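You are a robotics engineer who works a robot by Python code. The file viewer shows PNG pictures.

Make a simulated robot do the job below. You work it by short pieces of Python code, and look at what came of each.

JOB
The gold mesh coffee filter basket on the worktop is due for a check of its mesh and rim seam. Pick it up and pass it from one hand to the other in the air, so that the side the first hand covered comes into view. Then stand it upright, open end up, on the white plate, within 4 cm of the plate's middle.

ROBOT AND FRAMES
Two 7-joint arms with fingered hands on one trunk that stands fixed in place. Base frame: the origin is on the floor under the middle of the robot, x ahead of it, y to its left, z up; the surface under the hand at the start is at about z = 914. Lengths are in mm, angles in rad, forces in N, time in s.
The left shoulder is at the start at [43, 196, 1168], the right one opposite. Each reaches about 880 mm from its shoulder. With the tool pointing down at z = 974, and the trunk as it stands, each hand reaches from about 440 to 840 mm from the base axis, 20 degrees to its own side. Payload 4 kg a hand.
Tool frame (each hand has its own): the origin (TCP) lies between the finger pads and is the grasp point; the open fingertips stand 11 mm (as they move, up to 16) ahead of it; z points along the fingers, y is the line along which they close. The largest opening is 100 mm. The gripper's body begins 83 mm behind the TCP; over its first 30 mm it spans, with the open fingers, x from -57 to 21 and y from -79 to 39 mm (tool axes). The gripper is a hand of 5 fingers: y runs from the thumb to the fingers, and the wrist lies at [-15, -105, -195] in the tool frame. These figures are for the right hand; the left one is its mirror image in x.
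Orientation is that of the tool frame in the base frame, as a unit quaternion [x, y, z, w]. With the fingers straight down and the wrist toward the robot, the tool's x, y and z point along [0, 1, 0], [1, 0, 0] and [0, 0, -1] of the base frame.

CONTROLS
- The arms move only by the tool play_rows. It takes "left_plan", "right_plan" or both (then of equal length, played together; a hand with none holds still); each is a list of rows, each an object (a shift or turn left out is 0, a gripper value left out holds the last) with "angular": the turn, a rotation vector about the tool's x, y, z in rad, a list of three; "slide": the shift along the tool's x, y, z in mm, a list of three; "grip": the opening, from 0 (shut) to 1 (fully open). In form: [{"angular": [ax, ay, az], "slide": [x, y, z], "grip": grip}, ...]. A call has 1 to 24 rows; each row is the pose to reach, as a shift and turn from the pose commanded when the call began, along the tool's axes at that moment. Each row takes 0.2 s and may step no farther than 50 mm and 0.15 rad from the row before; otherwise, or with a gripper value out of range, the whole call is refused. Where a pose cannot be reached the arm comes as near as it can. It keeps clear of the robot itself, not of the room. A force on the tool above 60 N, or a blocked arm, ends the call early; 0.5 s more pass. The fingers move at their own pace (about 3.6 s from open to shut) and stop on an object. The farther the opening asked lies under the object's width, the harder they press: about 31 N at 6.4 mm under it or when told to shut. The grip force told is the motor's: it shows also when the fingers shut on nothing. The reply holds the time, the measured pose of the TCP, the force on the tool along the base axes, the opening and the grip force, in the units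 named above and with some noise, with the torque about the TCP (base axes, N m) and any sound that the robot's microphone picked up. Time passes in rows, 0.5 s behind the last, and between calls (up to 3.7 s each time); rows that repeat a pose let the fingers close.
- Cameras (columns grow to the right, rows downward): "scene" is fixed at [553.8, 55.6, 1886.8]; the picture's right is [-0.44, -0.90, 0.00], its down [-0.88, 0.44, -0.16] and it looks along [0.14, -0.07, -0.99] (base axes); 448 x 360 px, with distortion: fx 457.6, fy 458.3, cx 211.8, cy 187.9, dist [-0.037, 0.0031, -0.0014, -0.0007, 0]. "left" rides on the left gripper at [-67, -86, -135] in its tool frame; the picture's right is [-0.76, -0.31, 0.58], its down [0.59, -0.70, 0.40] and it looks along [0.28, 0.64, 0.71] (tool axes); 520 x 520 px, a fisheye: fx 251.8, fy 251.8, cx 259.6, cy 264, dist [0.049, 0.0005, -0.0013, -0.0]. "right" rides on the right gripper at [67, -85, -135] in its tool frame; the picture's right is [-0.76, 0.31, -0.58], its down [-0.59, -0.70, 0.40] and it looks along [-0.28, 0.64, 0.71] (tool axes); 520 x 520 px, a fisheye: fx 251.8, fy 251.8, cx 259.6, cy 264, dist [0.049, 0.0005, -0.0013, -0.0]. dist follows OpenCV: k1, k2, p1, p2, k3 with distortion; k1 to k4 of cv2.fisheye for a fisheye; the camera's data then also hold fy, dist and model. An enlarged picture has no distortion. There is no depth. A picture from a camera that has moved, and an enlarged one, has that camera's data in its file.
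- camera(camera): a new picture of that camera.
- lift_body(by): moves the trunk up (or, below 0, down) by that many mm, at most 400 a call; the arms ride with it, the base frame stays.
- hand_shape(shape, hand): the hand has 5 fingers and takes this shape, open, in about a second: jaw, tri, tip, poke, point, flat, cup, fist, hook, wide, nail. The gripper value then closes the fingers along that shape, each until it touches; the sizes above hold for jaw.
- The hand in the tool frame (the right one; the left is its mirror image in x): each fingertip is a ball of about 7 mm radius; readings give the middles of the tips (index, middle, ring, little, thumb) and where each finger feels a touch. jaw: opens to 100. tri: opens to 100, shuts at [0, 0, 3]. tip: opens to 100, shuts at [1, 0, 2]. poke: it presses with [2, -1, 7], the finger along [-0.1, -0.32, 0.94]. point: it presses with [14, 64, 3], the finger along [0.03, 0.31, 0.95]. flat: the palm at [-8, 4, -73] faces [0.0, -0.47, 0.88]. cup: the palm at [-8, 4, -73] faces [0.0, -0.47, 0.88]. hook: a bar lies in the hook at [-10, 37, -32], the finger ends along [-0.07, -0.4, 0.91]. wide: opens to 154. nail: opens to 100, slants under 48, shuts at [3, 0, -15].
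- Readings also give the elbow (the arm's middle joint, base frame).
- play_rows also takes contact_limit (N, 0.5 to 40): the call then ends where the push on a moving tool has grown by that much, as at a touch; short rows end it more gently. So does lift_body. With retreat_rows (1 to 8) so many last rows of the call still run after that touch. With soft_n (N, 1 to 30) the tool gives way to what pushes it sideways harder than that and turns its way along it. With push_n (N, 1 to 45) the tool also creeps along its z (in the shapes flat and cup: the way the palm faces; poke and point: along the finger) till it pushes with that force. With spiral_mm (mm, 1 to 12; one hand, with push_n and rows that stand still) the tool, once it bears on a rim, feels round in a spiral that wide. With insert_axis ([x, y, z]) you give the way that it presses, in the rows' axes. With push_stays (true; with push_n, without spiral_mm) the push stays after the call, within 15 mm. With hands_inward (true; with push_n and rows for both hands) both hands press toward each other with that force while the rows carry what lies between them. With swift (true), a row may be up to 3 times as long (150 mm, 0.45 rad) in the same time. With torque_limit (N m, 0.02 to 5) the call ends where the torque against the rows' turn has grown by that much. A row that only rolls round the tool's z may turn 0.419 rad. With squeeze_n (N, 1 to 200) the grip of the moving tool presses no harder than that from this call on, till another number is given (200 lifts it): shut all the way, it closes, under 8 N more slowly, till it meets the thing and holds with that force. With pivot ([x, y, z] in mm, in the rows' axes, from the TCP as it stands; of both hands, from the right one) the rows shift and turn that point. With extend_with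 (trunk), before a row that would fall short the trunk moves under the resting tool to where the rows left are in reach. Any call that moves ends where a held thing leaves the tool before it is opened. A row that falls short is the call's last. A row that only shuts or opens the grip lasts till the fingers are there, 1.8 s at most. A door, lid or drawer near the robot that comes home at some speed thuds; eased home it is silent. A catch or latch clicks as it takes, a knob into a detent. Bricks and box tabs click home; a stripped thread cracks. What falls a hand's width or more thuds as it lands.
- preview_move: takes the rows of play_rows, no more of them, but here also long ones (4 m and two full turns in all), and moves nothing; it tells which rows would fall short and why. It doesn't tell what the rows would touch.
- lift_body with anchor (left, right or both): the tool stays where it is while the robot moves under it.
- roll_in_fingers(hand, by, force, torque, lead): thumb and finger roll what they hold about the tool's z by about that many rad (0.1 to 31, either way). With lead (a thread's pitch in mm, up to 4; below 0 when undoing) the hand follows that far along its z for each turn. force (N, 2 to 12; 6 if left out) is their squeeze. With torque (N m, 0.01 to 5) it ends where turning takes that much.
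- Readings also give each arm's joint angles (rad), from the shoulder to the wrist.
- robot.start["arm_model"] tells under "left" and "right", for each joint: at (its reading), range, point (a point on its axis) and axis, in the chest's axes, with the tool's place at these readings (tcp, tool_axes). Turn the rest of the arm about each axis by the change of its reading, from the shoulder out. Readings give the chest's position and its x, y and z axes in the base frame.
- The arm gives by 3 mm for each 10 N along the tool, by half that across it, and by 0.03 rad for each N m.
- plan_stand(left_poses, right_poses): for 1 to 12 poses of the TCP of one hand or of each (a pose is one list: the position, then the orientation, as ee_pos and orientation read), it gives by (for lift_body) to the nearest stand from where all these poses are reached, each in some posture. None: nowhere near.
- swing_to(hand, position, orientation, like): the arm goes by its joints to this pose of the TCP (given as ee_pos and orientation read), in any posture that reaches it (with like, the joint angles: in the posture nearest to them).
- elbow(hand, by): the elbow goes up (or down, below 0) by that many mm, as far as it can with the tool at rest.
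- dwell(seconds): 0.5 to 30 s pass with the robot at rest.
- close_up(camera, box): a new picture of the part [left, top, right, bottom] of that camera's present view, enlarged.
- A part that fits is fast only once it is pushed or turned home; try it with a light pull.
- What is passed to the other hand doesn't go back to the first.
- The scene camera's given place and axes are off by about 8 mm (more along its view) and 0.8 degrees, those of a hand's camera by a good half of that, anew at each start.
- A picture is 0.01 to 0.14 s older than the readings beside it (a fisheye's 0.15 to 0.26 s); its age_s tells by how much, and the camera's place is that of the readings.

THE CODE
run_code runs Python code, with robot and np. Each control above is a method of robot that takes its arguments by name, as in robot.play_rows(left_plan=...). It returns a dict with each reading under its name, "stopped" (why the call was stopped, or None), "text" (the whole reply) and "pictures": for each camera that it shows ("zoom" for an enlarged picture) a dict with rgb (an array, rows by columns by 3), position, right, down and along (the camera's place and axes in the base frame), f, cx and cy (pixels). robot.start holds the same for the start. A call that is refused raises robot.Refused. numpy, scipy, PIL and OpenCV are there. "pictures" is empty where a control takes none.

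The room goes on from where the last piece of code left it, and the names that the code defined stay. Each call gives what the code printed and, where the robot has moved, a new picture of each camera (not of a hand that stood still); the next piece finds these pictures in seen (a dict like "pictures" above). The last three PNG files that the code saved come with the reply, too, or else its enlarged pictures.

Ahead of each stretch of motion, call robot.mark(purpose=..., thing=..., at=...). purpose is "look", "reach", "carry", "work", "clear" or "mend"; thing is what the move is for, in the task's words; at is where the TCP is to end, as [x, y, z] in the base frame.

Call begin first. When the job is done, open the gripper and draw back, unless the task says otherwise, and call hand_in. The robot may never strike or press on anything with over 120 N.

Request:
begin()

```text
The code runs in /workdir/runs/start0.
t: 0.0
left_ee_pos: [415.4, 264.2, 1206.4]
left_orientation: [0.707, 0.707, -0.001, -0.002]
left_wrist_force: [0.4, 0.5, 0.0]
left_torque: [0.02, 0.01, 0.01]
left_width: 100.0
left_grasp_force: 0.0
left_shape: jaw
left_fingertips: [[-5.9, 55.1, 0.2], [11.1, 56.0, 4.2], [27.4, 57.9, 0.0], [43.2, 53.8, -21.2], [0.4, -58.0, 3.2]]
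left_joint angles: [1.545, 1.061, -0.579, 2.166, 1.447, -2.011, 0.902]
left_elbow: [227.7, 485.1, 1173.7]
right_ee_pos: [600.9, -170.0, 1116.5]
right_orientation: [0.707, 0.707, 0.0, 0.0]
right_wrist_force: [0.7, -0.7, 0.1]
right_torque: [0.02, 0.01, -0.05]
right_width: 100.0
right_grasp_force: 0.0
right_shape: jaw
right_fingertips: [[6.7, 54.9, -0.5], [-11.3, 57.1, 4.4], [-28.1, 57.0, 0.4], [-43.0, 53.0, -21.3], [0.8, -58.0, 2.5]]
right_joint angles: [1.347, 0.565, -0.681, 1.73, 0.829, -1.864, 0.689]
right_elbow: [337.6, -360.9, 1101.6]
trunk travel left (down, up): [-367.0, 380.0]
chest position: [23.3, -0.6, 1171.1]
chest axes: [[0.9971, -0.0002, -0.0765], [0.0002, 1.0, -0.0001], [0.0765, 0.0, 0.9971]]
at 0 s; pictures: scene, right, left
```

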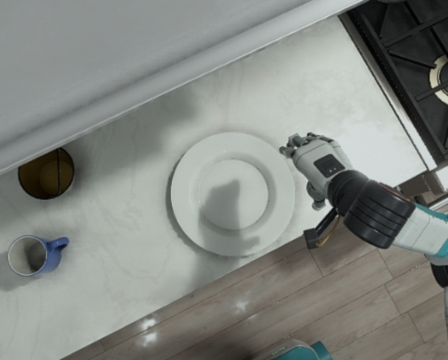

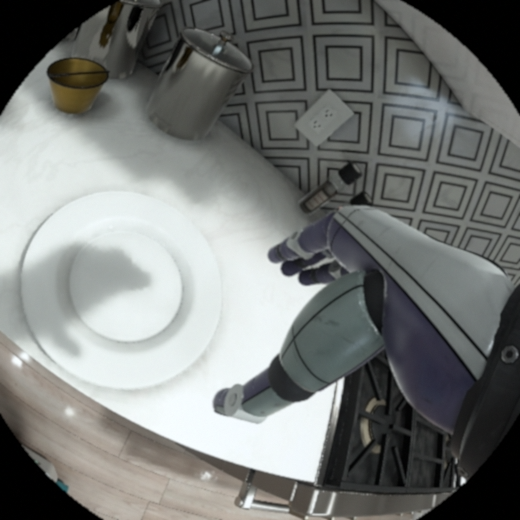

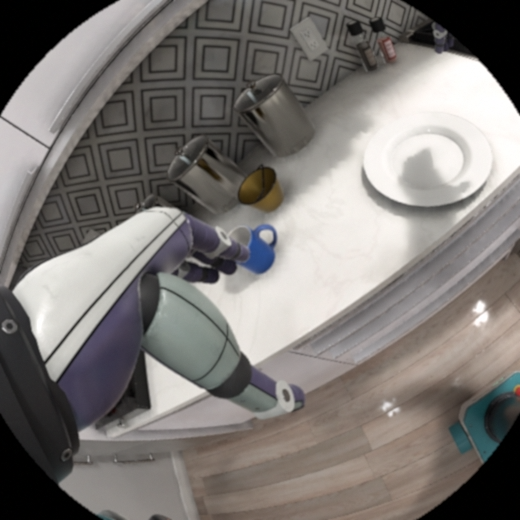

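```python
import json
print(robot.start.keys())
for k,v in robot.start['pictures'].items():
    print(k,{a:(b if a!='rgb' else b.shape) for a,b in v.items()})
print(json.dumps(robot.start['arm_model'],default=lambda o:np.array(o).tolist()))
z1=robot.close_up(camera='scene',box=[0,130,100,230])
z2=robot.close_up(camera='right',box=[30,35,130,135])
z3=robot.close_up(camera='left',box=[210,145,310,245])
for z in (z1,z2,z3):
    print(z['text']); print({a:(b if a!='rgb' else b.shape) for a,b in z['pictures']['zoom'].items()})
```

```text
dict_keys(['stopped', 'text', 't', 'left_ee_pos', 'left_orientation', 'left_wrist_force', 'left_torque', 'left_width', 'left_grasp_force', 'left_shape', 'left_fingertips', 'left_joint angles', 'left_elbow', 'right_ee_pos', 'right_orientation', 'right_wrist_force', 'right_torque', 'right_width', 'right_grasp_force', 'right_shape', 'right_fingertips', 'right_joint angles', 'right_elbow', 'trunk travel left (down, up)', 'chest position', 'chest axes', 'pictures', 'arm_model'])
scene {'position': array([ 553.8,   55.6, 1886.8]), 'right': array([-0.4442, -0.8959,  0.    ]), 'down': array([-0.8845,  0.4385, -0.1592]), 'along': array([ 0.1427, -0.0707, -0.9872]), 'f': 457.6, 'cx': 211.8, 'cy': 187.9, 'fy': 458.3, 'dist': array([-0.037 ,  0.0031, -0.0014, -0.0007,  0.    ]), 'model': 'radial', 'age_s': 0.039, 'rgb': (360, 448, 3)}
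right {'position': array([ 515.8, -102.4, 1249.9]), 'right': array([ 0.3076, -0.7559,  0.5778]), 'down': array([-0.7031, -0.5898, -0.3971]), 'along': array([ 0.641 , -0.2841, -0.7129]), 'f': 251.8, 'cx': 259.6, 'cy': 264.0, 'fy': 251.8, 'dist': array([ 0.049 ,  0.0005, -0.0013, -0.    ]), 'model': 'fisheye', 'age_s': 0.208, 'rgb': (520, 520, 3)}
left {'position': array([ 329.3,  199.4, 1341.5]), 'right': array([-0.3062, -0.7585, -0.5753]), 'down': array([-0.7041,  0.5871, -0.3994]), 'along': array([ 0.6408,  0.2828, -0.7138]), 'f': 251.8, 'cx': 259.6, 'cy': 264.0, 'fy': 251.8, 'dist': array([ 0.049 ,  0.0005, -0.0013, -0.    ]), 'model': 'fisheye', 'age_s': 0.23, 'rgb': (520, 520, 3)}
{"left": {"at": [1.54531, 1.06168, -0.57927, 2.16543, 1.44653, -2.0101, 0.90251], "range": [[-1.15192, 2.96706], [-0.40143, 2.56563], [-2.56563, 2.56563], [0.03491, 2.51327], [-2.86234, 2.86234], [-2.00713, 2.00713], [-3.00197, 3.00197]], "point": [[19.5, 125.1, 0.3], [19.5, 196.1, 0.3], [69.7, 286.0, -1.0], [201.9, 487.7, 21.2], [236.9, 433.1, 104.9], [267.1, 280.1, 253.5], [303.4, 280.2, 212.2]], "axis": [[0.0, -1.0, -0.0001], [0.025, -0.0001, 0.9997], [-0.4872, -0.8732, 0.0121], [0.7168, -0.4078, -0.5656], [-0.1402, 0.7102, -0.6899], [-0.589, -0.6199, -0.5185], [-0.6607, -0.0001, 0.7507]], "slides": [false, false, false, false, false, false, false], "tcp": [386.8, 265.2, 67.1], "tool_axes": [[-0.0003, 1.0, -0.0002], [0.9971, 0.0003, 0.0759], [0.0759, -0.0002, -0.9971]]}, "right": {"at": [1.34792, 0.56479, -0.68068, 1.72945, 0.82903, -1.86331, 0.68941], "range": [[-1.15192, 2.96706], [-0.40143, 2.56563], [-2.56563, 2.56563], [0.03491, 2.51327], [-2.86234, 2.86234], [-2.00713, 2.00713], [-3.00197, 3.00197]], "point": [[19.5, -125.3, 0.3], [19.5, -196.3, 0.3], [104.3, -251.4, -18.9], [317.4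, -363.8, -42.9], [381.5, -315.5, 26.2], [459.8, -184.3, 178.0], [496.2, -184.2, 136.7]], "axis": [[0.0, -1.0, -0.0001], [-0.2207, 0.0001, -0.9753], [0.8239, -0.5353, -0.1865], [-0.2668, -0.6565, 0.7056], [0.3637, 0.6094, 0.7046], [0.4777, -0.7713, 0.4206], [0.6609, 0.0001, -0.7505]], "slides": [false, false, false, false, false, false, false], "tcp": [579.5, -169.3, -8.4], "tool_axes": [[-0.0004, 1.0, -0.0003], [0.9971, 0.0004, 0.0761], [0.0761, -0.0002, -0.9971]]}}
3.56 times; it has an f, cx and cy of its own
{'position': array([ 553.8,   55.6, 1886.8]), 'right': array([-0.4442, -0.8959,  0.    ]), 'down': array([-0.8845,  0.4385, -0.1592]), 'along': array([ 0.1427, -0.0707, -0.9872]), 'f': 1629.4, 'cx': 803.2, 'cy': 206.9, 'age_s': 0.039, 'rgb': (358, 448, 3)}
1.34 times; it has an f, cx and cy of its own
{'position': array([ 515.8, -102.4, 1249.9]), 'right': array([ 0.3076, -0.7559,  0.5778]), 'down': array([-0.7031, -0.5898, -0.3971]), 'along': array([ 0.641 , -0.2841, -0.7129]), 'f': 337.8, 'cx': 724.2, 'cy': 724.2, 'age_s': 0.208, 'rgb': (520, 520, 3)}
4.74 times; it has an f, cx and cy of its own
{'position': array([ 329.3,  199.4, 1341.5]), 'right': array([-0.3062, -0.7585, -0.5753]), 'down': array([-0.7041,  0.5871, -0.3994]), 'along': array([ 0.6408,  0.2828, -0.7138]), 'f': 1194.6, 'cx': 257.8, 'cy': 610.3, 'age_s': 0.23, 'rgb': (520, 520, 3)}
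at 0 s; pictures: 002_zoom.png, 003_zoom.png, 004_zoom.png
```

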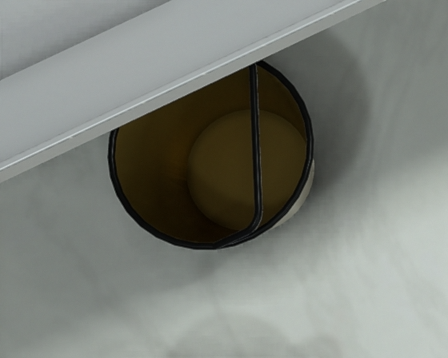

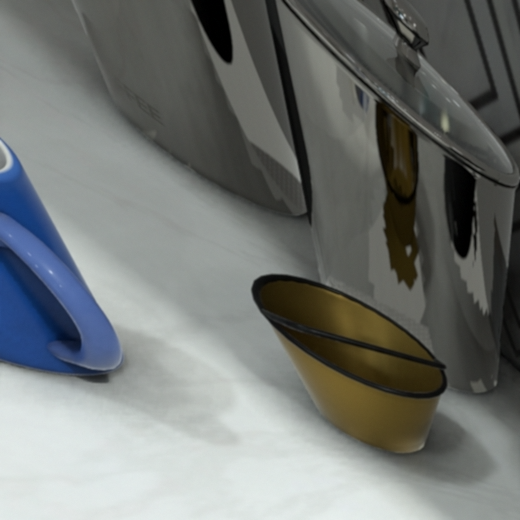

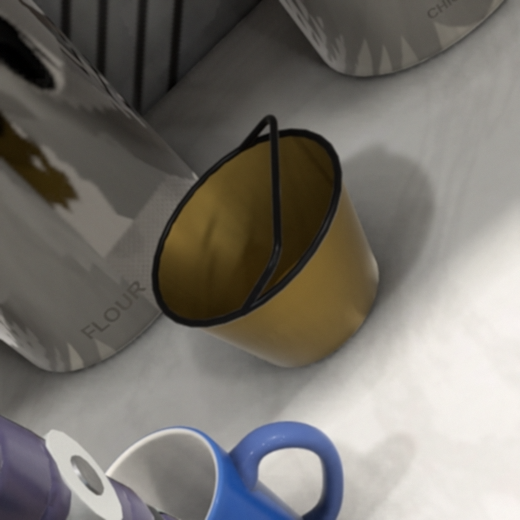

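```python
import cv2
from PIL import Image, ImageDraw
from scipy.spatial.transform import Rotation as Ro
from scipy.optimize import least_squares
np.set_printoptions(precision=3,suppress=True,linewidth=160)
def camR(c): return np.array([c['right'],c['down'],c['along']]).T
def proj(c,P):
    P=np.atleast_2d(np.array(P,float)); q=(P-c['position'])@camR(c)
    fx=c['f']; fy=c.get('fy',fx); m=c.get('model')
    if m=='fisheye':
        r=np.hypot(q[:,0],q[:,1]); th=np.arctan2(r,q[:,2]); k=c['dist']
        td=th*(1+k[0]*th**2+k[1]*th**4+k[2]*th**6+k[3]*th**8); s=td/np.maximum(r,1e-9)
        x=q[:,0]*s;y=q[:,1]*s
    else:
        x=q[:,0]/q[:,2];y=q[:,1]/q[:,2]
        if m=='radial':
            k1,k2,p1,p2,k3=c['dist'];r2=x*x+y*y;g=1+k1*r2+k2*r2**2+k3*r2**3
            x,y=x*g+2*p1*x*y+p2*(r2+2*x*x),y*g+p1*(r2+2*y*y)+2*p2*x*y
    return np.stack([fx*x+c['cx'],fy*y+c['cy']],1)
def ray(c,uv):
    uv=np.atleast_2d(np.array(uv,float)); fx=c['f']; fy=c.get('fy',fx); m=c.get('model')
    K=np.array([[fx,0,c['cx']],[0,fy,c['cy']],[0,0,1]])
    if m=='fisheye': n=cv2.fisheye.undistortPoints(uv[None],K,np.array(c['dist'],float))[0]
    elif m=='radial': n=cv2.undistortPoints(uv[:,None],K,np.array(c['dist'],float))[:,0]
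    else: n=(uv-[c['cx'],c['cy']])/[fx,fy]
    d=np.c_[n,np.ones(len(n))]@camR(c).T
    return d/np.linalg.norm(d,axis=1)[:,None]
def onz(c,uv,z):
    d=ray(c,uv);return c['position']+d*((z-c['position'][2])/d[:,2])[:,None]
def tri(obs):
    A=np.zeros((3,3));b=np.zeros(3)
    for c,uv in obs:
        d=ray(c,uv)[0];M=np.eye(3)-np.outer(d,d);A+=M;b+=M@c['position']
    p=np.linalg.solve(A,b)
    return p,[np.linalg.norm(np.cross(ray(c,uv)[0],p-c['position'])) for c,uv in obs]
S0=robot.start['pictures']
Z1,Z2,Z3=[z['pictures']['zoom'] for z in (z1,z2,z3)]
def save(c,name,s=2,pts=None,box=None):
    im=Image.fromarray(np.array(c['rgb']).astype(np.uint8))
    if box is None: box=[0,0,im.width,im.height]
    im=im.crop(box); im=im.resize((int(im.width*s),int(im.height*s)),Image.BICUBIC)
    if pts:
        d=ImageDraw.Draw(im)
        for P,col in pts:
            for u,v in proj(c,P):
                u=(u-box[0]+.5)*s;v=(v-box[1]+.5)*s
                d.ellipse([u-1.2,v-1.2,u+1.2,v+1.2],fill=col)
    im.save(name)
save(S0['scene'],'a.png',2.5);save(S0['left'],'b.png',2);save(S0['right'],'c.png',2)
```

```text
at 0 s; pictures: a.png, b.png, c.png
```

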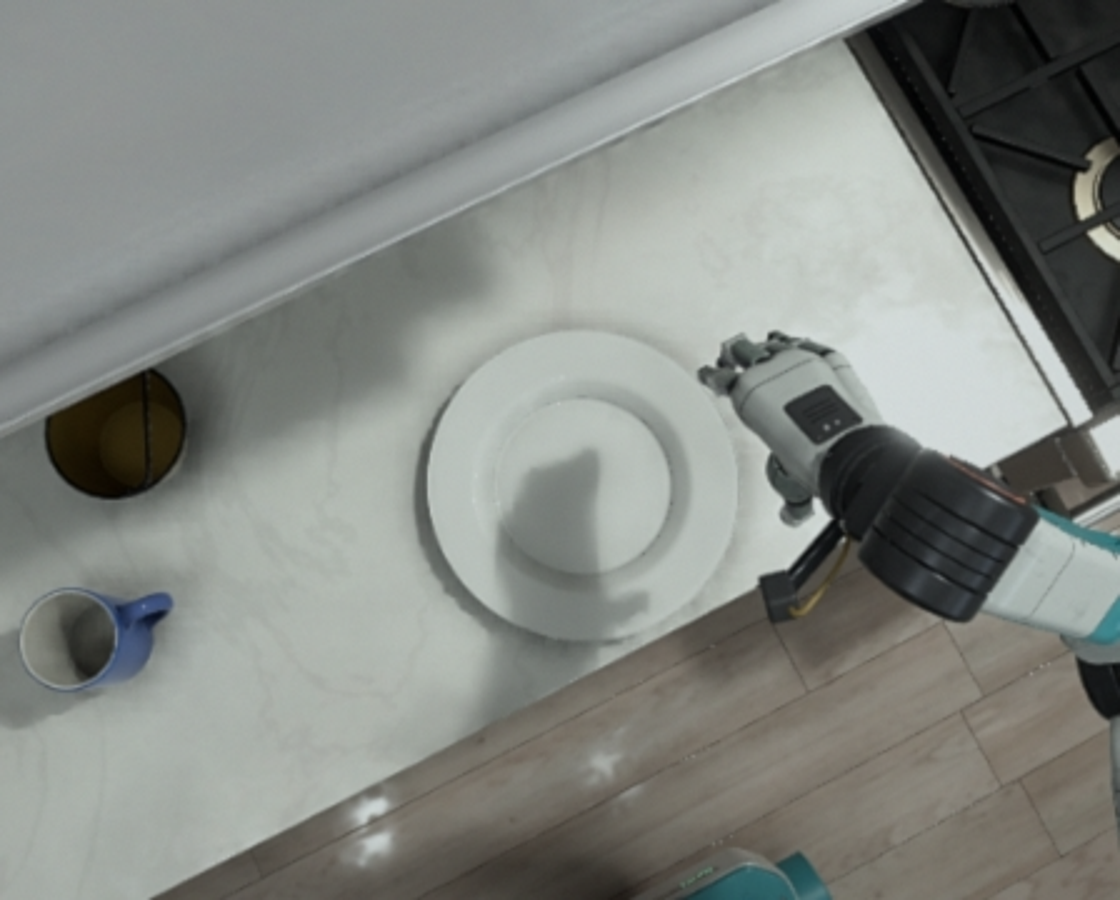

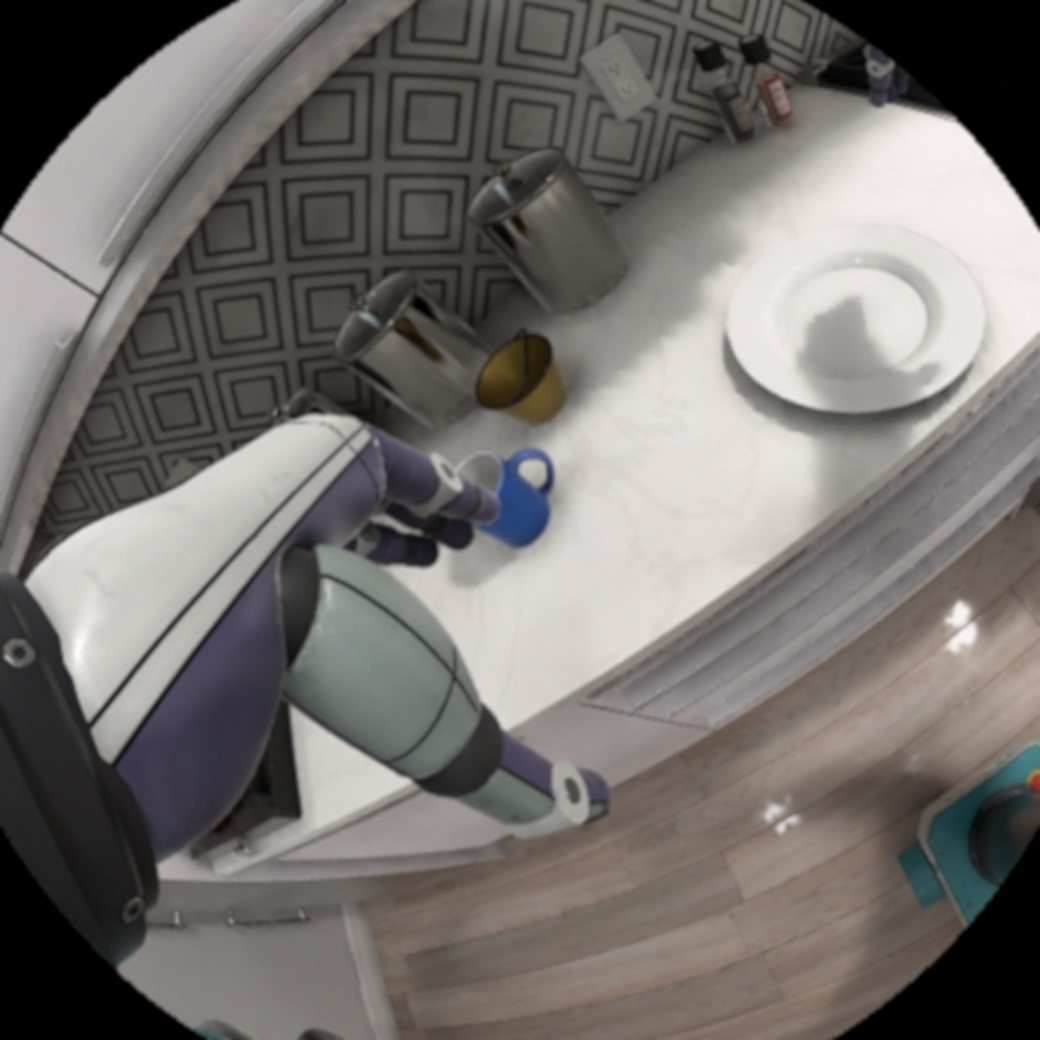

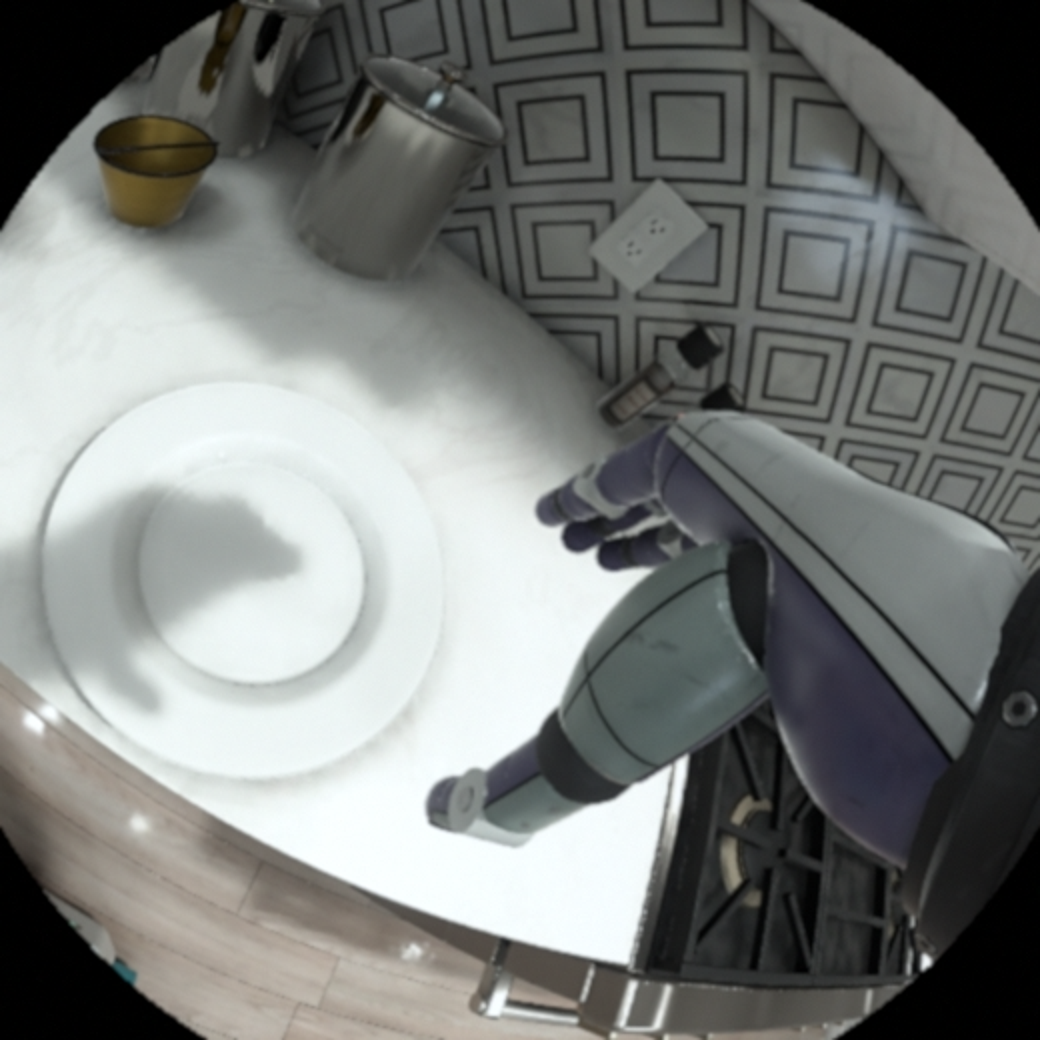

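```python
def circ(c,r,n=120,R=np.eye(3)):
    a=np.linspace(0,2*np.pi,n,endpoint=False)
    return np.array(c)+np.c_[r*np.cos(a),r*np.sin(a),0*a]@R.T
def cdist(cam,P,uv):
    q=proj(cam,P); uv=np.array(uv,float)
    a=q;b=np.roll(q,-1,0);ab=b-a
    t=np.clip(((uv[:,None]-a)*ab).sum(2)/(ab*ab).sum(1),0,1)
    return np.linalg.norm(uv[:,None]-(a+t[...,None]*ab),axis=2).min(1)
def fitcirc(obs,x0):
    def f(x):
        P=circ(x[:3],x[3],240)
        return np.concatenate([cdist(c,P,uv)*np.linalg.norm(x[:3]-c['position'])/c['f'] for c,uv in obs])
    r=least_squares(f,x0);return r.x,np.sqrt((r.fun**2).mean())
rim1=[(114,131),(111,160),(121,196),(148,229),(190,246),(215,246),(262,230),(295,198),(309,165),(309,125),(292,88),(262,63)]
rim2=[(254,291),(262,278),(285,277),(330,288),(380,312),(420,344),(444,375),(440,391),(415,394),(370,383),(320,359),(280,330),(260,307)]
rim3=[(156,280),(162,243),(190,196),(230,157),(290,132),(320,139),(337,165),(335,203),(310,252),(275,290),(235,315),(195,323),(168,313)]
print('rim',fitcirc([(Z1,rim1),(Z2,rim2),(Z3,rim3)],[830,290,985,55]))
print('rim L+R',fitcirc([(Z2,rim2),(Z3,rim3)],[830,290,985,55]))
print('rim L+S',fitcirc([(Z1,rim1),(Z3,rim3)],[830,290,985,55]))
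print('bail far',tri([(Z2,(443,367)),(Z3,(272,118))]))
print('bail near',tri([(Z1,(258,218)),(Z3,(278,247))]))
print('bail foot',tri([(Z1,(218,245)),(Z3,(247,306))]))
pl_s=np.array([(428,485),(445,415),(500,353),(582,330),(665,354),(720,415),(738,485),(715,565),(660,620),(582,640),(500,617),(448,560)])/2.5-.3
pl_l=np.array([(727,325),(745,275),(790,240),(860,224),(930,243),(972,280),(986,320),(965,368),(915,402),(850,412),(785,398),(742,364)])/2-.25
pl_r=np.array([(43,570),(65,480),(130,410),(235,381),(340,413),(415,490),(443,590),(420,690),(345,760),(245,779),(140,748),(70,670)])/2-.25
print('plate',fitcirc([(S0['scene'],pl_s),(S0['left'],pl_l),(S0['right'],pl_r)],[660,-40,935,130]))
print('plate LR',fitcirc([(S0['left'],pl_l),(S0['right'],pl_r)],[660,-40,935,130]))
print('base pts',onz(Z3,[(378,275),(372,305),(350,338),(320,360),(290,366)],914),onz(Z2,[(423,447),(400,453),(365,443),(330,420)],914))
print('mug',onz(S0['scene'],[(28,255.5)],1010),onz(S0['scene'],[(68,241)],980))
print('edge',onz(S0['scene'],np.array([(155,897),(760,588)])/2.5,914))
print('can1 base',onz(Z3,[(0,345),(50,371),(110,357),(160,315)],914))
print('can2 base',onz(Z3,[(320,58),(360,77),(420,68),(480,32)],914))
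za=robot.close_up(camera='scene',box=[0,215,90,295])
zb=robot.close_up(camera='left',box=[205,200,295,290])
```

```text
rim (array([864.149, 271.488, 977.115,  59.167]), np.float64(6.240981031978026))
rim L+R (array([854.028, 261.045, 984.423,  57.865]), np.float64(5.031574450683583))
rim L+S (array([861.021, 269.467, 989.487,  57.188]), np.float64(4.360657863946124))
bail far (array([891.453, 218.329, 998.443]), [np.float64(5.146690298746934), np.float64(5.146690298746839)])
bail near (array([ 807.693,  256.641, 1004.345]), [np.float64(6.019421623356007), np.float64(6.0194216233560205)])
bail foot (array([808.003, 286.279, 990.078]), [np.float64(5.606259404486754), np.float64(5.606259404486935)])
plate (array([650.407, -62.169, 944.119, 134.124]), np.float64(10.474399009093398))
plate LR (array([644.255, -69.476, 946.579, 133.931]), np.float64(4.452891117637549))
base pts [[852.746 226.423 914.   ]
 [836.789 238.03  914.   ]
 [827.605 257.347 914.   ]
 [829.542 277.309 914.   ]
 [841.893 293.326 914.   ]] [[867.135 222.948 914.   ]
 [838.115 221.551 914.   ]
 [818.831 238.192 914.   ]
 [814.389 265.986 914.   ]]
mug [[ 719.191  364.944 1010.   ]] [[715.895 292.711 980.   ]]
edge [[ 513.006  418.416  914.   ]
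 [ 516.373 -144.343  914.   ]]
can1 base [[1065.98   469.157  914.   ]
 [ 998.206  437.399  914.   ]
 [ 963.714  392.608  914.   ]
 [ 961.489  349.762  914.   ]]
can2 base [[1055.984  177.893  914.   ]
 [1008.465  167.094  914.   ]
 [ 972.619  138.694  914.   ]
 [ 959.313  102.315  914.   ]]
at 0 s; pictures: 005_zoom.png, 006_zoom.png
```

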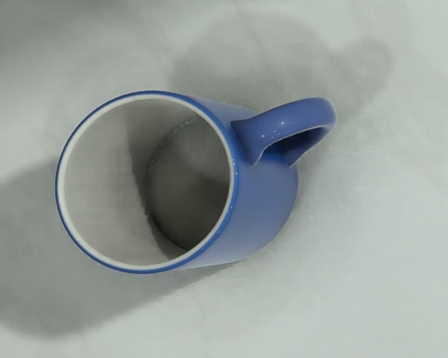

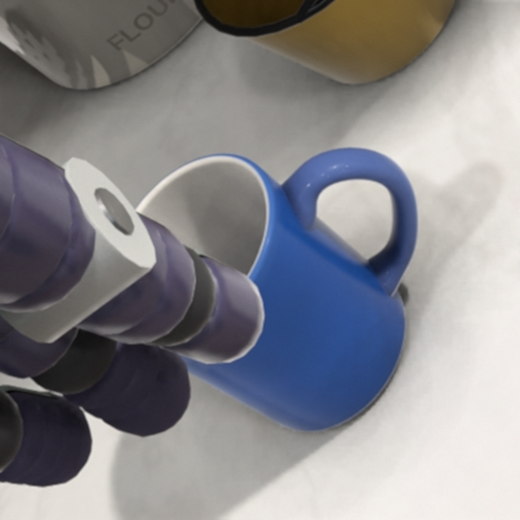

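```python
st=robot.start
def pose(r,h): return np.array(r[h+'_ee_pos'],float),Ro.from_quat(r[h+'_orientation']).as_matrix()
def tips(r,h):
    p,R=pose(r,h);return p+np.array(r[h+'_fingertips'])@R.T
def zoom(cam,box): return robot.close_up(camera=cam,box=[int(b) for b in box])['pictures']['zoom']
Hs=zoom('scene',[260,120,400,255]);Hr=zoom('right',[200,190,440,430]);Hl=zoom('left',[80,190,320,430])
save(Hs,'a.png',2,[(tips(st,'right'),'red')]);save(Hr,'b.png',2,[(tips(st,'right'),'red')]);save(Hl,'c.png',2,[(tips(st,'left'),'red')])
```

```text
at 0 s; pictures: a.png, b.png, c.png
```

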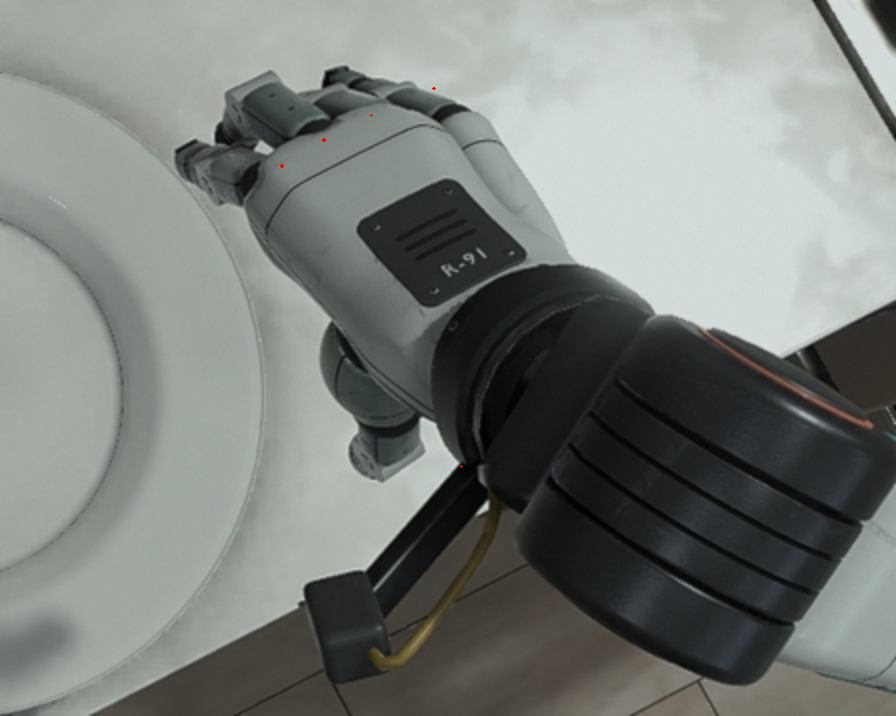

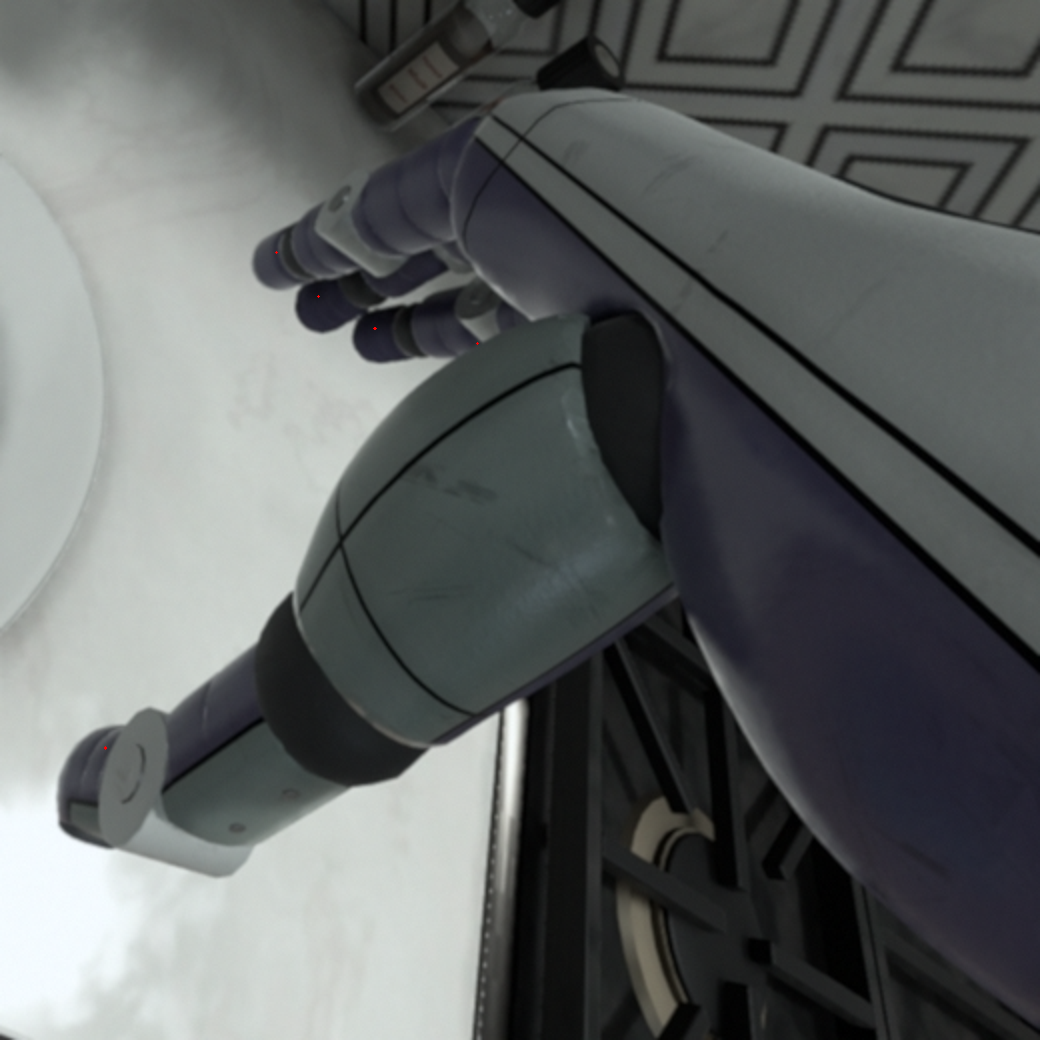

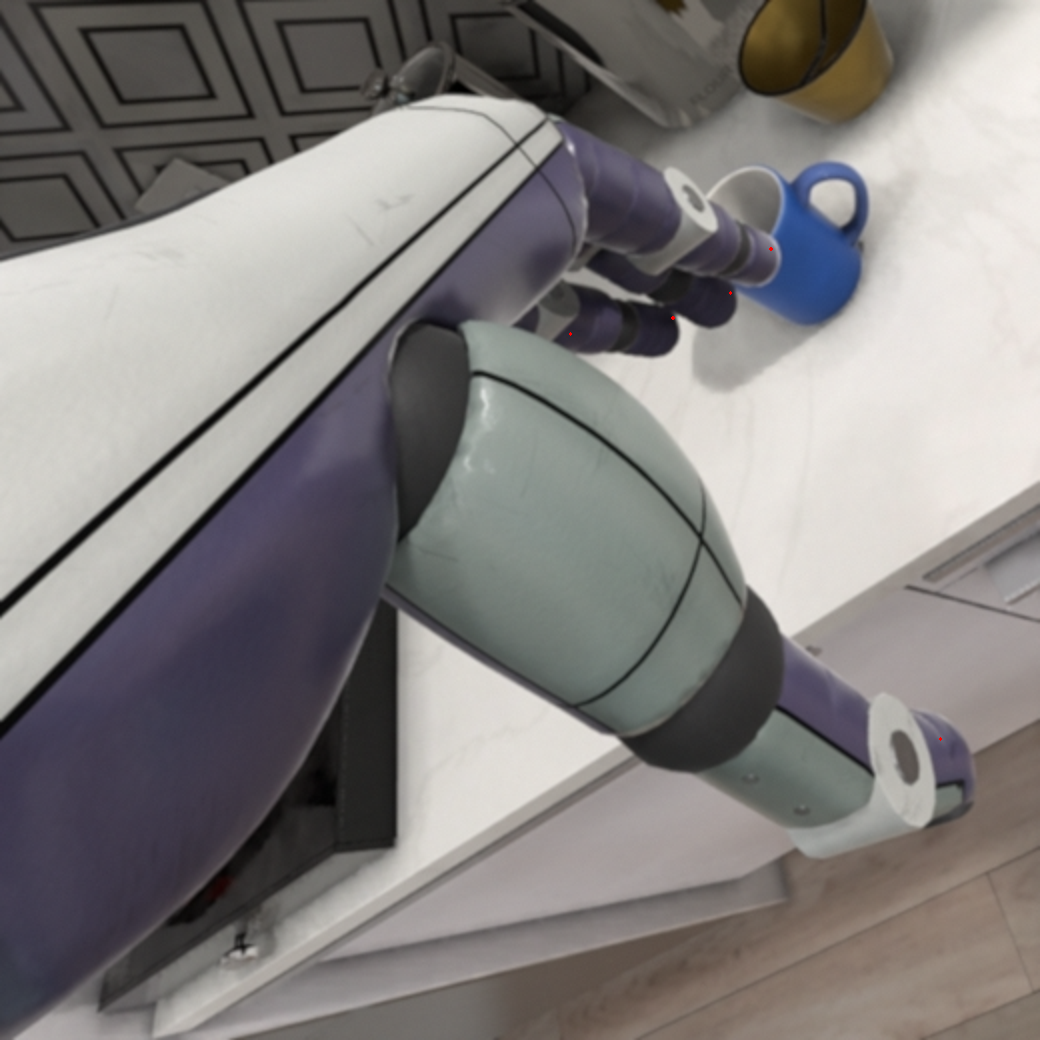

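```python
def adj(c,e):
    c=dict(c);R=camR(c);c['position']=c['position']+R@e[:3];R=R@Ro.from_rotvec(np.radians(e[3:])).as_matrix()
    c['right'],c['down'],c['along']=R.T;return c
def ldist(c,P,d,uv):
    n=np.cross(P-c['position'],d);n/=np.linalg.norm(n);return ray(c,uv)@n*c['f']
ed_s=np.array([(155,897),(450,745),(760,588)])/2.5-.3
ed_l=np.array([(600,680),(800,535),(1000,367)])/2-.25
ed_r=np.array([(20,680),(250,840),(480,930),(620,965)])/2-.25
er_s=np.array([(845,42),(1068,420)])/2.5-.3
er_r=np.array([(634,960),(672,780)])/2-.25
def BA(x):
    es,el,er=x[:6],x[6:12],x[12:18];o=[es/[5,5,10,.7,.7,.7],el/[3,3,5,.4,.4,.4],er/[3,3,5,.4,.4,.4]]
    s,l,r=adj(S0['scene'],es),adj(S0['left'],el),adj(S0['right'],er)
    a,b,c=adj(Z1,es),adj(Z2,er),adj(Z3,el)
    P=circ(x[18:21],x[21],240)
    o+=[cdist(a,P,rim1)/2,cdist(b,P,rim2)/2,cdist(c,P,rim3)/2]
    P=circ(x[22:25],x[25],240)
    o+=[cdist(s,P,pl_s),cdist(l,P,pl_l),cdist(r,P,pl_r)]
    o+=[(proj(b,x[26:29])[0]-(443,367))/3,(proj(c,x[26:29])[0]-(272,118))/3]
    o+=[(proj(a,x[29:32])[0]-(258,218))/3,(proj(c,x[29:32])[0]-(278,247))/3]
    T=tips(st,'right')
    o+=[((proj(adj(Hs,es),T[[0,1,4]])-np.array([(192,165),(230,137),(372,462)])/2)/3).ravel()]
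    o+=[((proj(adj(Hr,er),T[:3])-np.array([(282,260),(324,305),(381,335)])/2)/4).ravel()]
    o+=[((proj(adj(Hl,el),tips(st,'left')[:3])-np.array([(752,256),(708,300),(651,330)])/2)/4).ravel()]
    o+=[(proj(l,T[4])[0]-np.array((880,97))/2)/1.5]
    P=np.array([x[32],0,914]);d=np.array([x[33],1,0])
    o+=[ldist(s,P,d,ed_s),ldist(l,P,d,ed_l)/2,ldist(r,P,d,ed_r)/3]
    return np.concatenate(o)
x0=np.r_[np.zeros(18),858,265,985,57,645,-65,940,134,891,218,1000,808,256,1004,515,0]
res=least_squares(BA,x0,loss='soft_l1');x=res.x
print(x[:6],x[6:12],x[12:18]);print('rim',x[18:22],'plate',x[22:26],'bail',x[26:32],'edge',x[32:]);print(res.fun)
print('sd',np.sqrt(np.diag(np.linalg.inv(res.jac.T@res.jac)))[18:])
E={'scene':x[:6],'left':x[6:12],'right':x[12:18]}
a,b,c=adj(Z1,E['scene']),adj(Z2,E['right']),adj(Z3,E['left'])
print('base pts',onz(c,[(378,275),(372,305),(350,338),(320,360),(290,366)],914),onz(b,[(423,447),(400,453),(365,443),(330,420)],914))
Za=adj(za['pictures']['zoom'],E['scene']);Zb=adj(zb['pictures']['zoom'],E['left'])
print('mug',fitcirc([(Za,[(56,190),(80,125),(150,91),(215,120),(238,180),(210,245),(140,273),(80,248)]),(Zb,[(140,205),(180,166),(225,154),(265,175),(274,220),(256,272)])],[719,360,1010,45]))
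print('mug handle',tri([(Za,(328,115)),(Zb,(400,190))]))
print('bail foot',tri([(a,(218,245)),(c,(247,306))]), onz(c,[(240,150)],x[20]))
```

```text
[  2.694  -1.854 -20.511  -0.25    1.528   0.345] [ 2.981 -1.682  3.942 -0.118  0.518  0.847] [-1.117 -1.292  6.007  0.15   0.181  0.062]
rim [852.032 254.11  984.802  56.58 ] plate [646.024 -72.949 937.218 134.331] bail [886.663 210.412 996.738 799.29  243.294 999.494] edge [498.346   0.003]
[ 0.539 -0.371 -2.051 -0.357  2.183  0.493  0.994 -0.561  0.788 -0.296  1.295  2.118 -0.372 -0.431  1.201  0.376  0.451  0.155  0.116  0.029  0.081  0.41
  0.296  0.119  0.173  0.009  0.101  0.006  0.086  0.092  0.01   0.219  0.436  0.059  0.295  0.605  0.085  0.429  0.273  0.112  0.104  0.161  0.008  0.306
  0.054  0.381  0.07   0.232  0.026  0.16   0.017  0.316  0.177  0.14   0.123  0.35   0.656  0.753  0.132  0.329  0.375  0.217  0.244  0.889  0.437  0.354
  0.124  0.646  0.242  0.519  0.416  0.078  1.598  0.812  1.352  0.839  0.763  0.055  0.243  0.65   0.485  0.207  1.083  1.619  0.446  0.904  1.715  0.313
  0.924  0.108  0.798  0.925  0.095 -0.117  0.058  0.054  0.24  -0.09  -0.195  0.099  0.319 -0.277  0.784  0.16  -0.616 -1.387 -0.37  -0.298 -0.27  -0.246
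 -0.134  0.112 -0.389 -0.354  0.096 -0.205 -0.054 -0.684 38.078 11.966 -0.107  0.427 -0.598 -0.485  0.61  -0.007  0.149 -0.226  0.362  0.118]
sd [4.331 2.437 3.806 0.53  2.277 1.448 3.937 1.038 5.7   2.731 4.365 4.423 2.452 4.354 2.173 0.007]
base pts [[839.689 218.655 914.   ]
 [824.482 230.225 914.   ]
 [815.936 249.262 914.   ]
 [818.143 268.785 914.   ]
 [830.348 284.292 914.   ]] [[869.745 219.336 914.   ]
 [840.886 217.852 914.   ]
 [821.719 234.246 914.   ]
 [817.302 261.718 914.   ]]
mug (array([ 708.293,  348.128, 1009.995,   38.943]), np.float64(0.32745598347529586))
mug handle (array([707.134, 278.708, 964.086]), [np.float64(1.2226786360994626), np.float64(1.2226786360994637)])
bail foot (array([798.948, 272.609, 986.419]), [np.float64(0.15091299434728978), np.float64(0.15091299434725647)]) [[905.077 233.798 984.802]]
at 0 s; pictures: none, as the robot has not moved
```

```python
Fl=zoom('left',[410,10,470,70])
save(adj(Fl,E['left']),'a.png',1.5,[(tips(st,'right'),'red')])
l=adj(S0['left'],E['left']);r=adj(S0['right'],E['right']);s=adj(S0['scene'],E['scene'])
print(proj(l,tips(st,'right'))*2)
# cabinet lower front edge: plane from scene cam and plane from left cam
def plane(c,u1,u2):
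    n=np.cross(ray(c,u1)[0],ray(c,u2)[0]);n/=np.linalg.norm(n);return n,n@c['position']
n1,d1=plane(s,np.array((0,437))/2.5,np.array((845,37))/2.5)
n2,d2=plane(l,np.array((20,570))/2,np.array((415,3))/2)
n3,d3=plane(r,np.array((750,3))/2,np.array((1035,290))/2)
print(n1,n2,n3)
for y in (0,300):
    print(np.linalg.solve([n1,n2,[0,1,0]],[d1,d2,y]),np.linalg.solve([n1,n3,[0,1,0]],[d1,d3,y]))
print('can2 knob',tri([(l,np.array((490,172))/2),(r,np.array((450,72))/2)]))
print('can1 base',onz(c,[(0,345),(50,371),(110,357),(160,315)],914))
print('can2 base',onz(c,[(320,58),(360,77),(420,68),(480,32)],914),onz(r,np.array([(300,240),(340,272),(400,278)])/2,914))
B=[(circ([852,254,985],56.6,40),'red'),(circ([853,254,914],38,40),'cyan')]
save(c,'b.png',1.5,B);save(b,'c.png',1.5,B)
```

```text
[[873.246  98.323]
 [884.284  95.074]
 [894.275  84.131]
 [902.613  56.853]
 [994.234 132.898]]
[-0.939 -0.    -0.343] [ 0.039  0.001 -0.999] [ 0.203 -0.178 -0.963]
[ 753.319    0.    1353.953] [ 779.866    0.    1281.225]
[ 753.261  300.    1354.11 ] [ 798.665  300.    1229.726]
can2 knob (array([1043.534,  101.952, 1127.238]), [np.float64(4.283573493763816), np.float64(4.283573493763938)])
can1 base [[1048.855  452.461  914.   ]
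 [ 983.353  422.694  914.   ]
 [ 949.431  379.504  914.   ]
 [ 946.527  337.649  914.   ]]
can2 base [[1033.876  168.782  914.   ]
 [ 988.265  158.835  914.   ]
 [ 953.427  131.595  914.   ]
 [ 940.023   96.319  914.   ]] [[ 951.327  121.464  914.   ]
 [ 949.05    62.327  914.   ]
 [1008.059   16.896  914.   ]]
at 0 s; pictures: a.png, b.png, c.png
```

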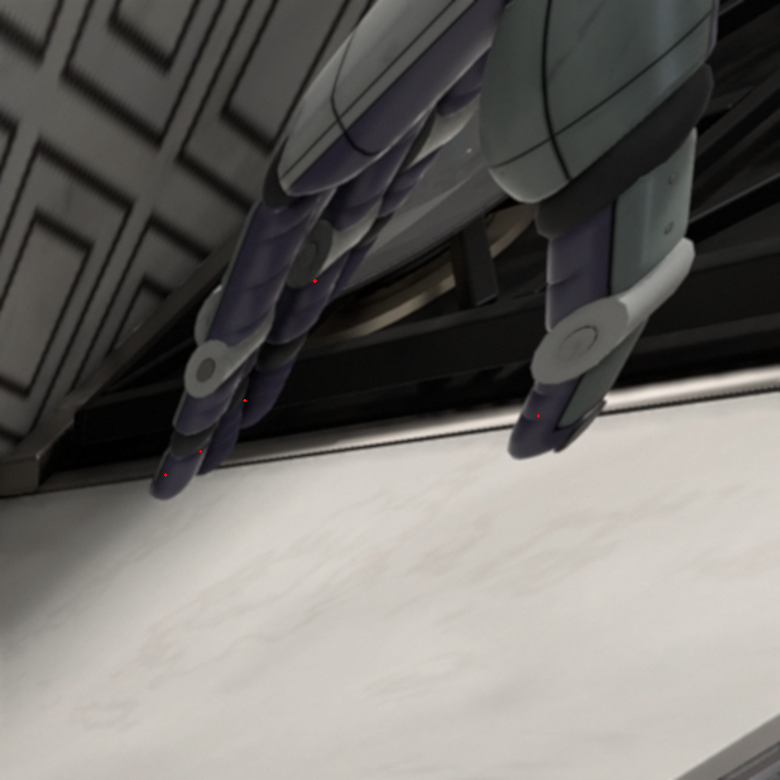

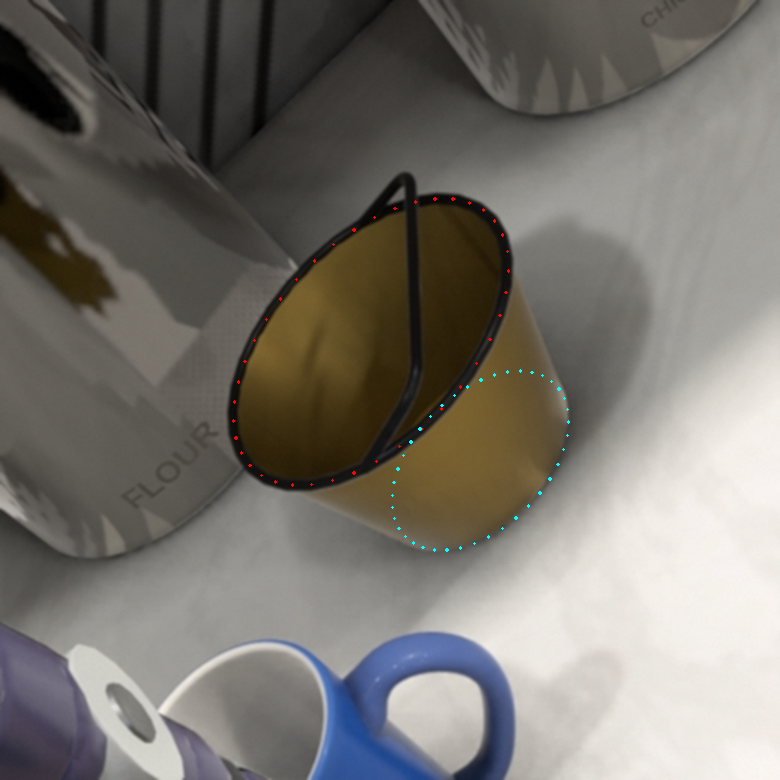

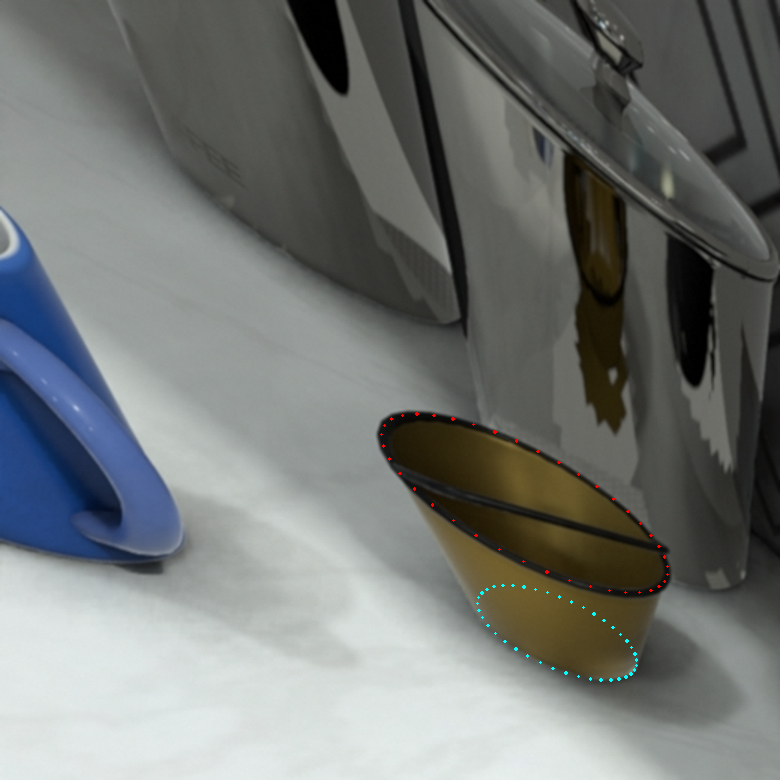

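```python
print({k:v for k,v in Fl.items() if k!='rgb'})
fl=adj(Fl,E['left'])
p,R=pose(st,'right')
def toolpt(obs,p,R): 
    P,e=tri(obs);return (P-p)@R,np.round(e,1)
hr=adj(Hr,E['right']);hs=adj(Hs,E['scene'])
print('thumb IP side',toolpt([(fl,np.array((577,343))/1.5),(hr,np.array((130,774))/2)],p,R))
print('index PIP side',toolpt([(fl,np.array((205,370))/1.5),(hr,np.array((340,199))/2)],p,R))
def onx(c,uv,x0):
    o=(c['position']-p)@R;d=ray(c,uv)@R;return o+d*((x0-o[0])/d[:,0])[:,None]
print('index',onx(fl,np.array([(165,497),(188,440),(222,365),(292,205)])/1.5,8))
print('thumb',onx(fl,np.array([(518,458),(570,400),(600,330),(615,215),(590,130)])/1.5,3))
F2=zoom('left',[380,0,490,70]);save(F2,'a.png',1.5)
F3=zoom('left',[0,0,230,230]);save(F3,'b.png',1.5)
```

```text
{'position': array([ 329.3,  199.4, 1341.5]), 'right': array([-0.306, -0.758, -0.575]), 'down': array([-0.704,  0.587, -0.399]), 'along': array([ 0.641,  0.283, -0.714]), 'f': 395.8, 'cx': -329.0, 'cy': 848.6, 'age_s': 0.23}
thumb IP side (array([  5.084, -59.993, -14.545]), array([1.4, 1.4]))
index PIP side (array([ 16.343,  38.444, -36.206]), array([1.5, 1.5]))
index [[  8.     51.941   6.572]
 [  8.     46.278 -11.071]
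 [  8.     38.379 -31.002]
 [  8.     25.814 -64.938]]
thumb [[  3.    -59.374  11.279]
 [  3.    -65.209  -1.244]
 [  3.    -64.2   -15.825]
 [  3.    -55.578 -38.568]
 [  3.    -42.223 -55.914]]
at 0 s; pictures: a.png, b.png
```

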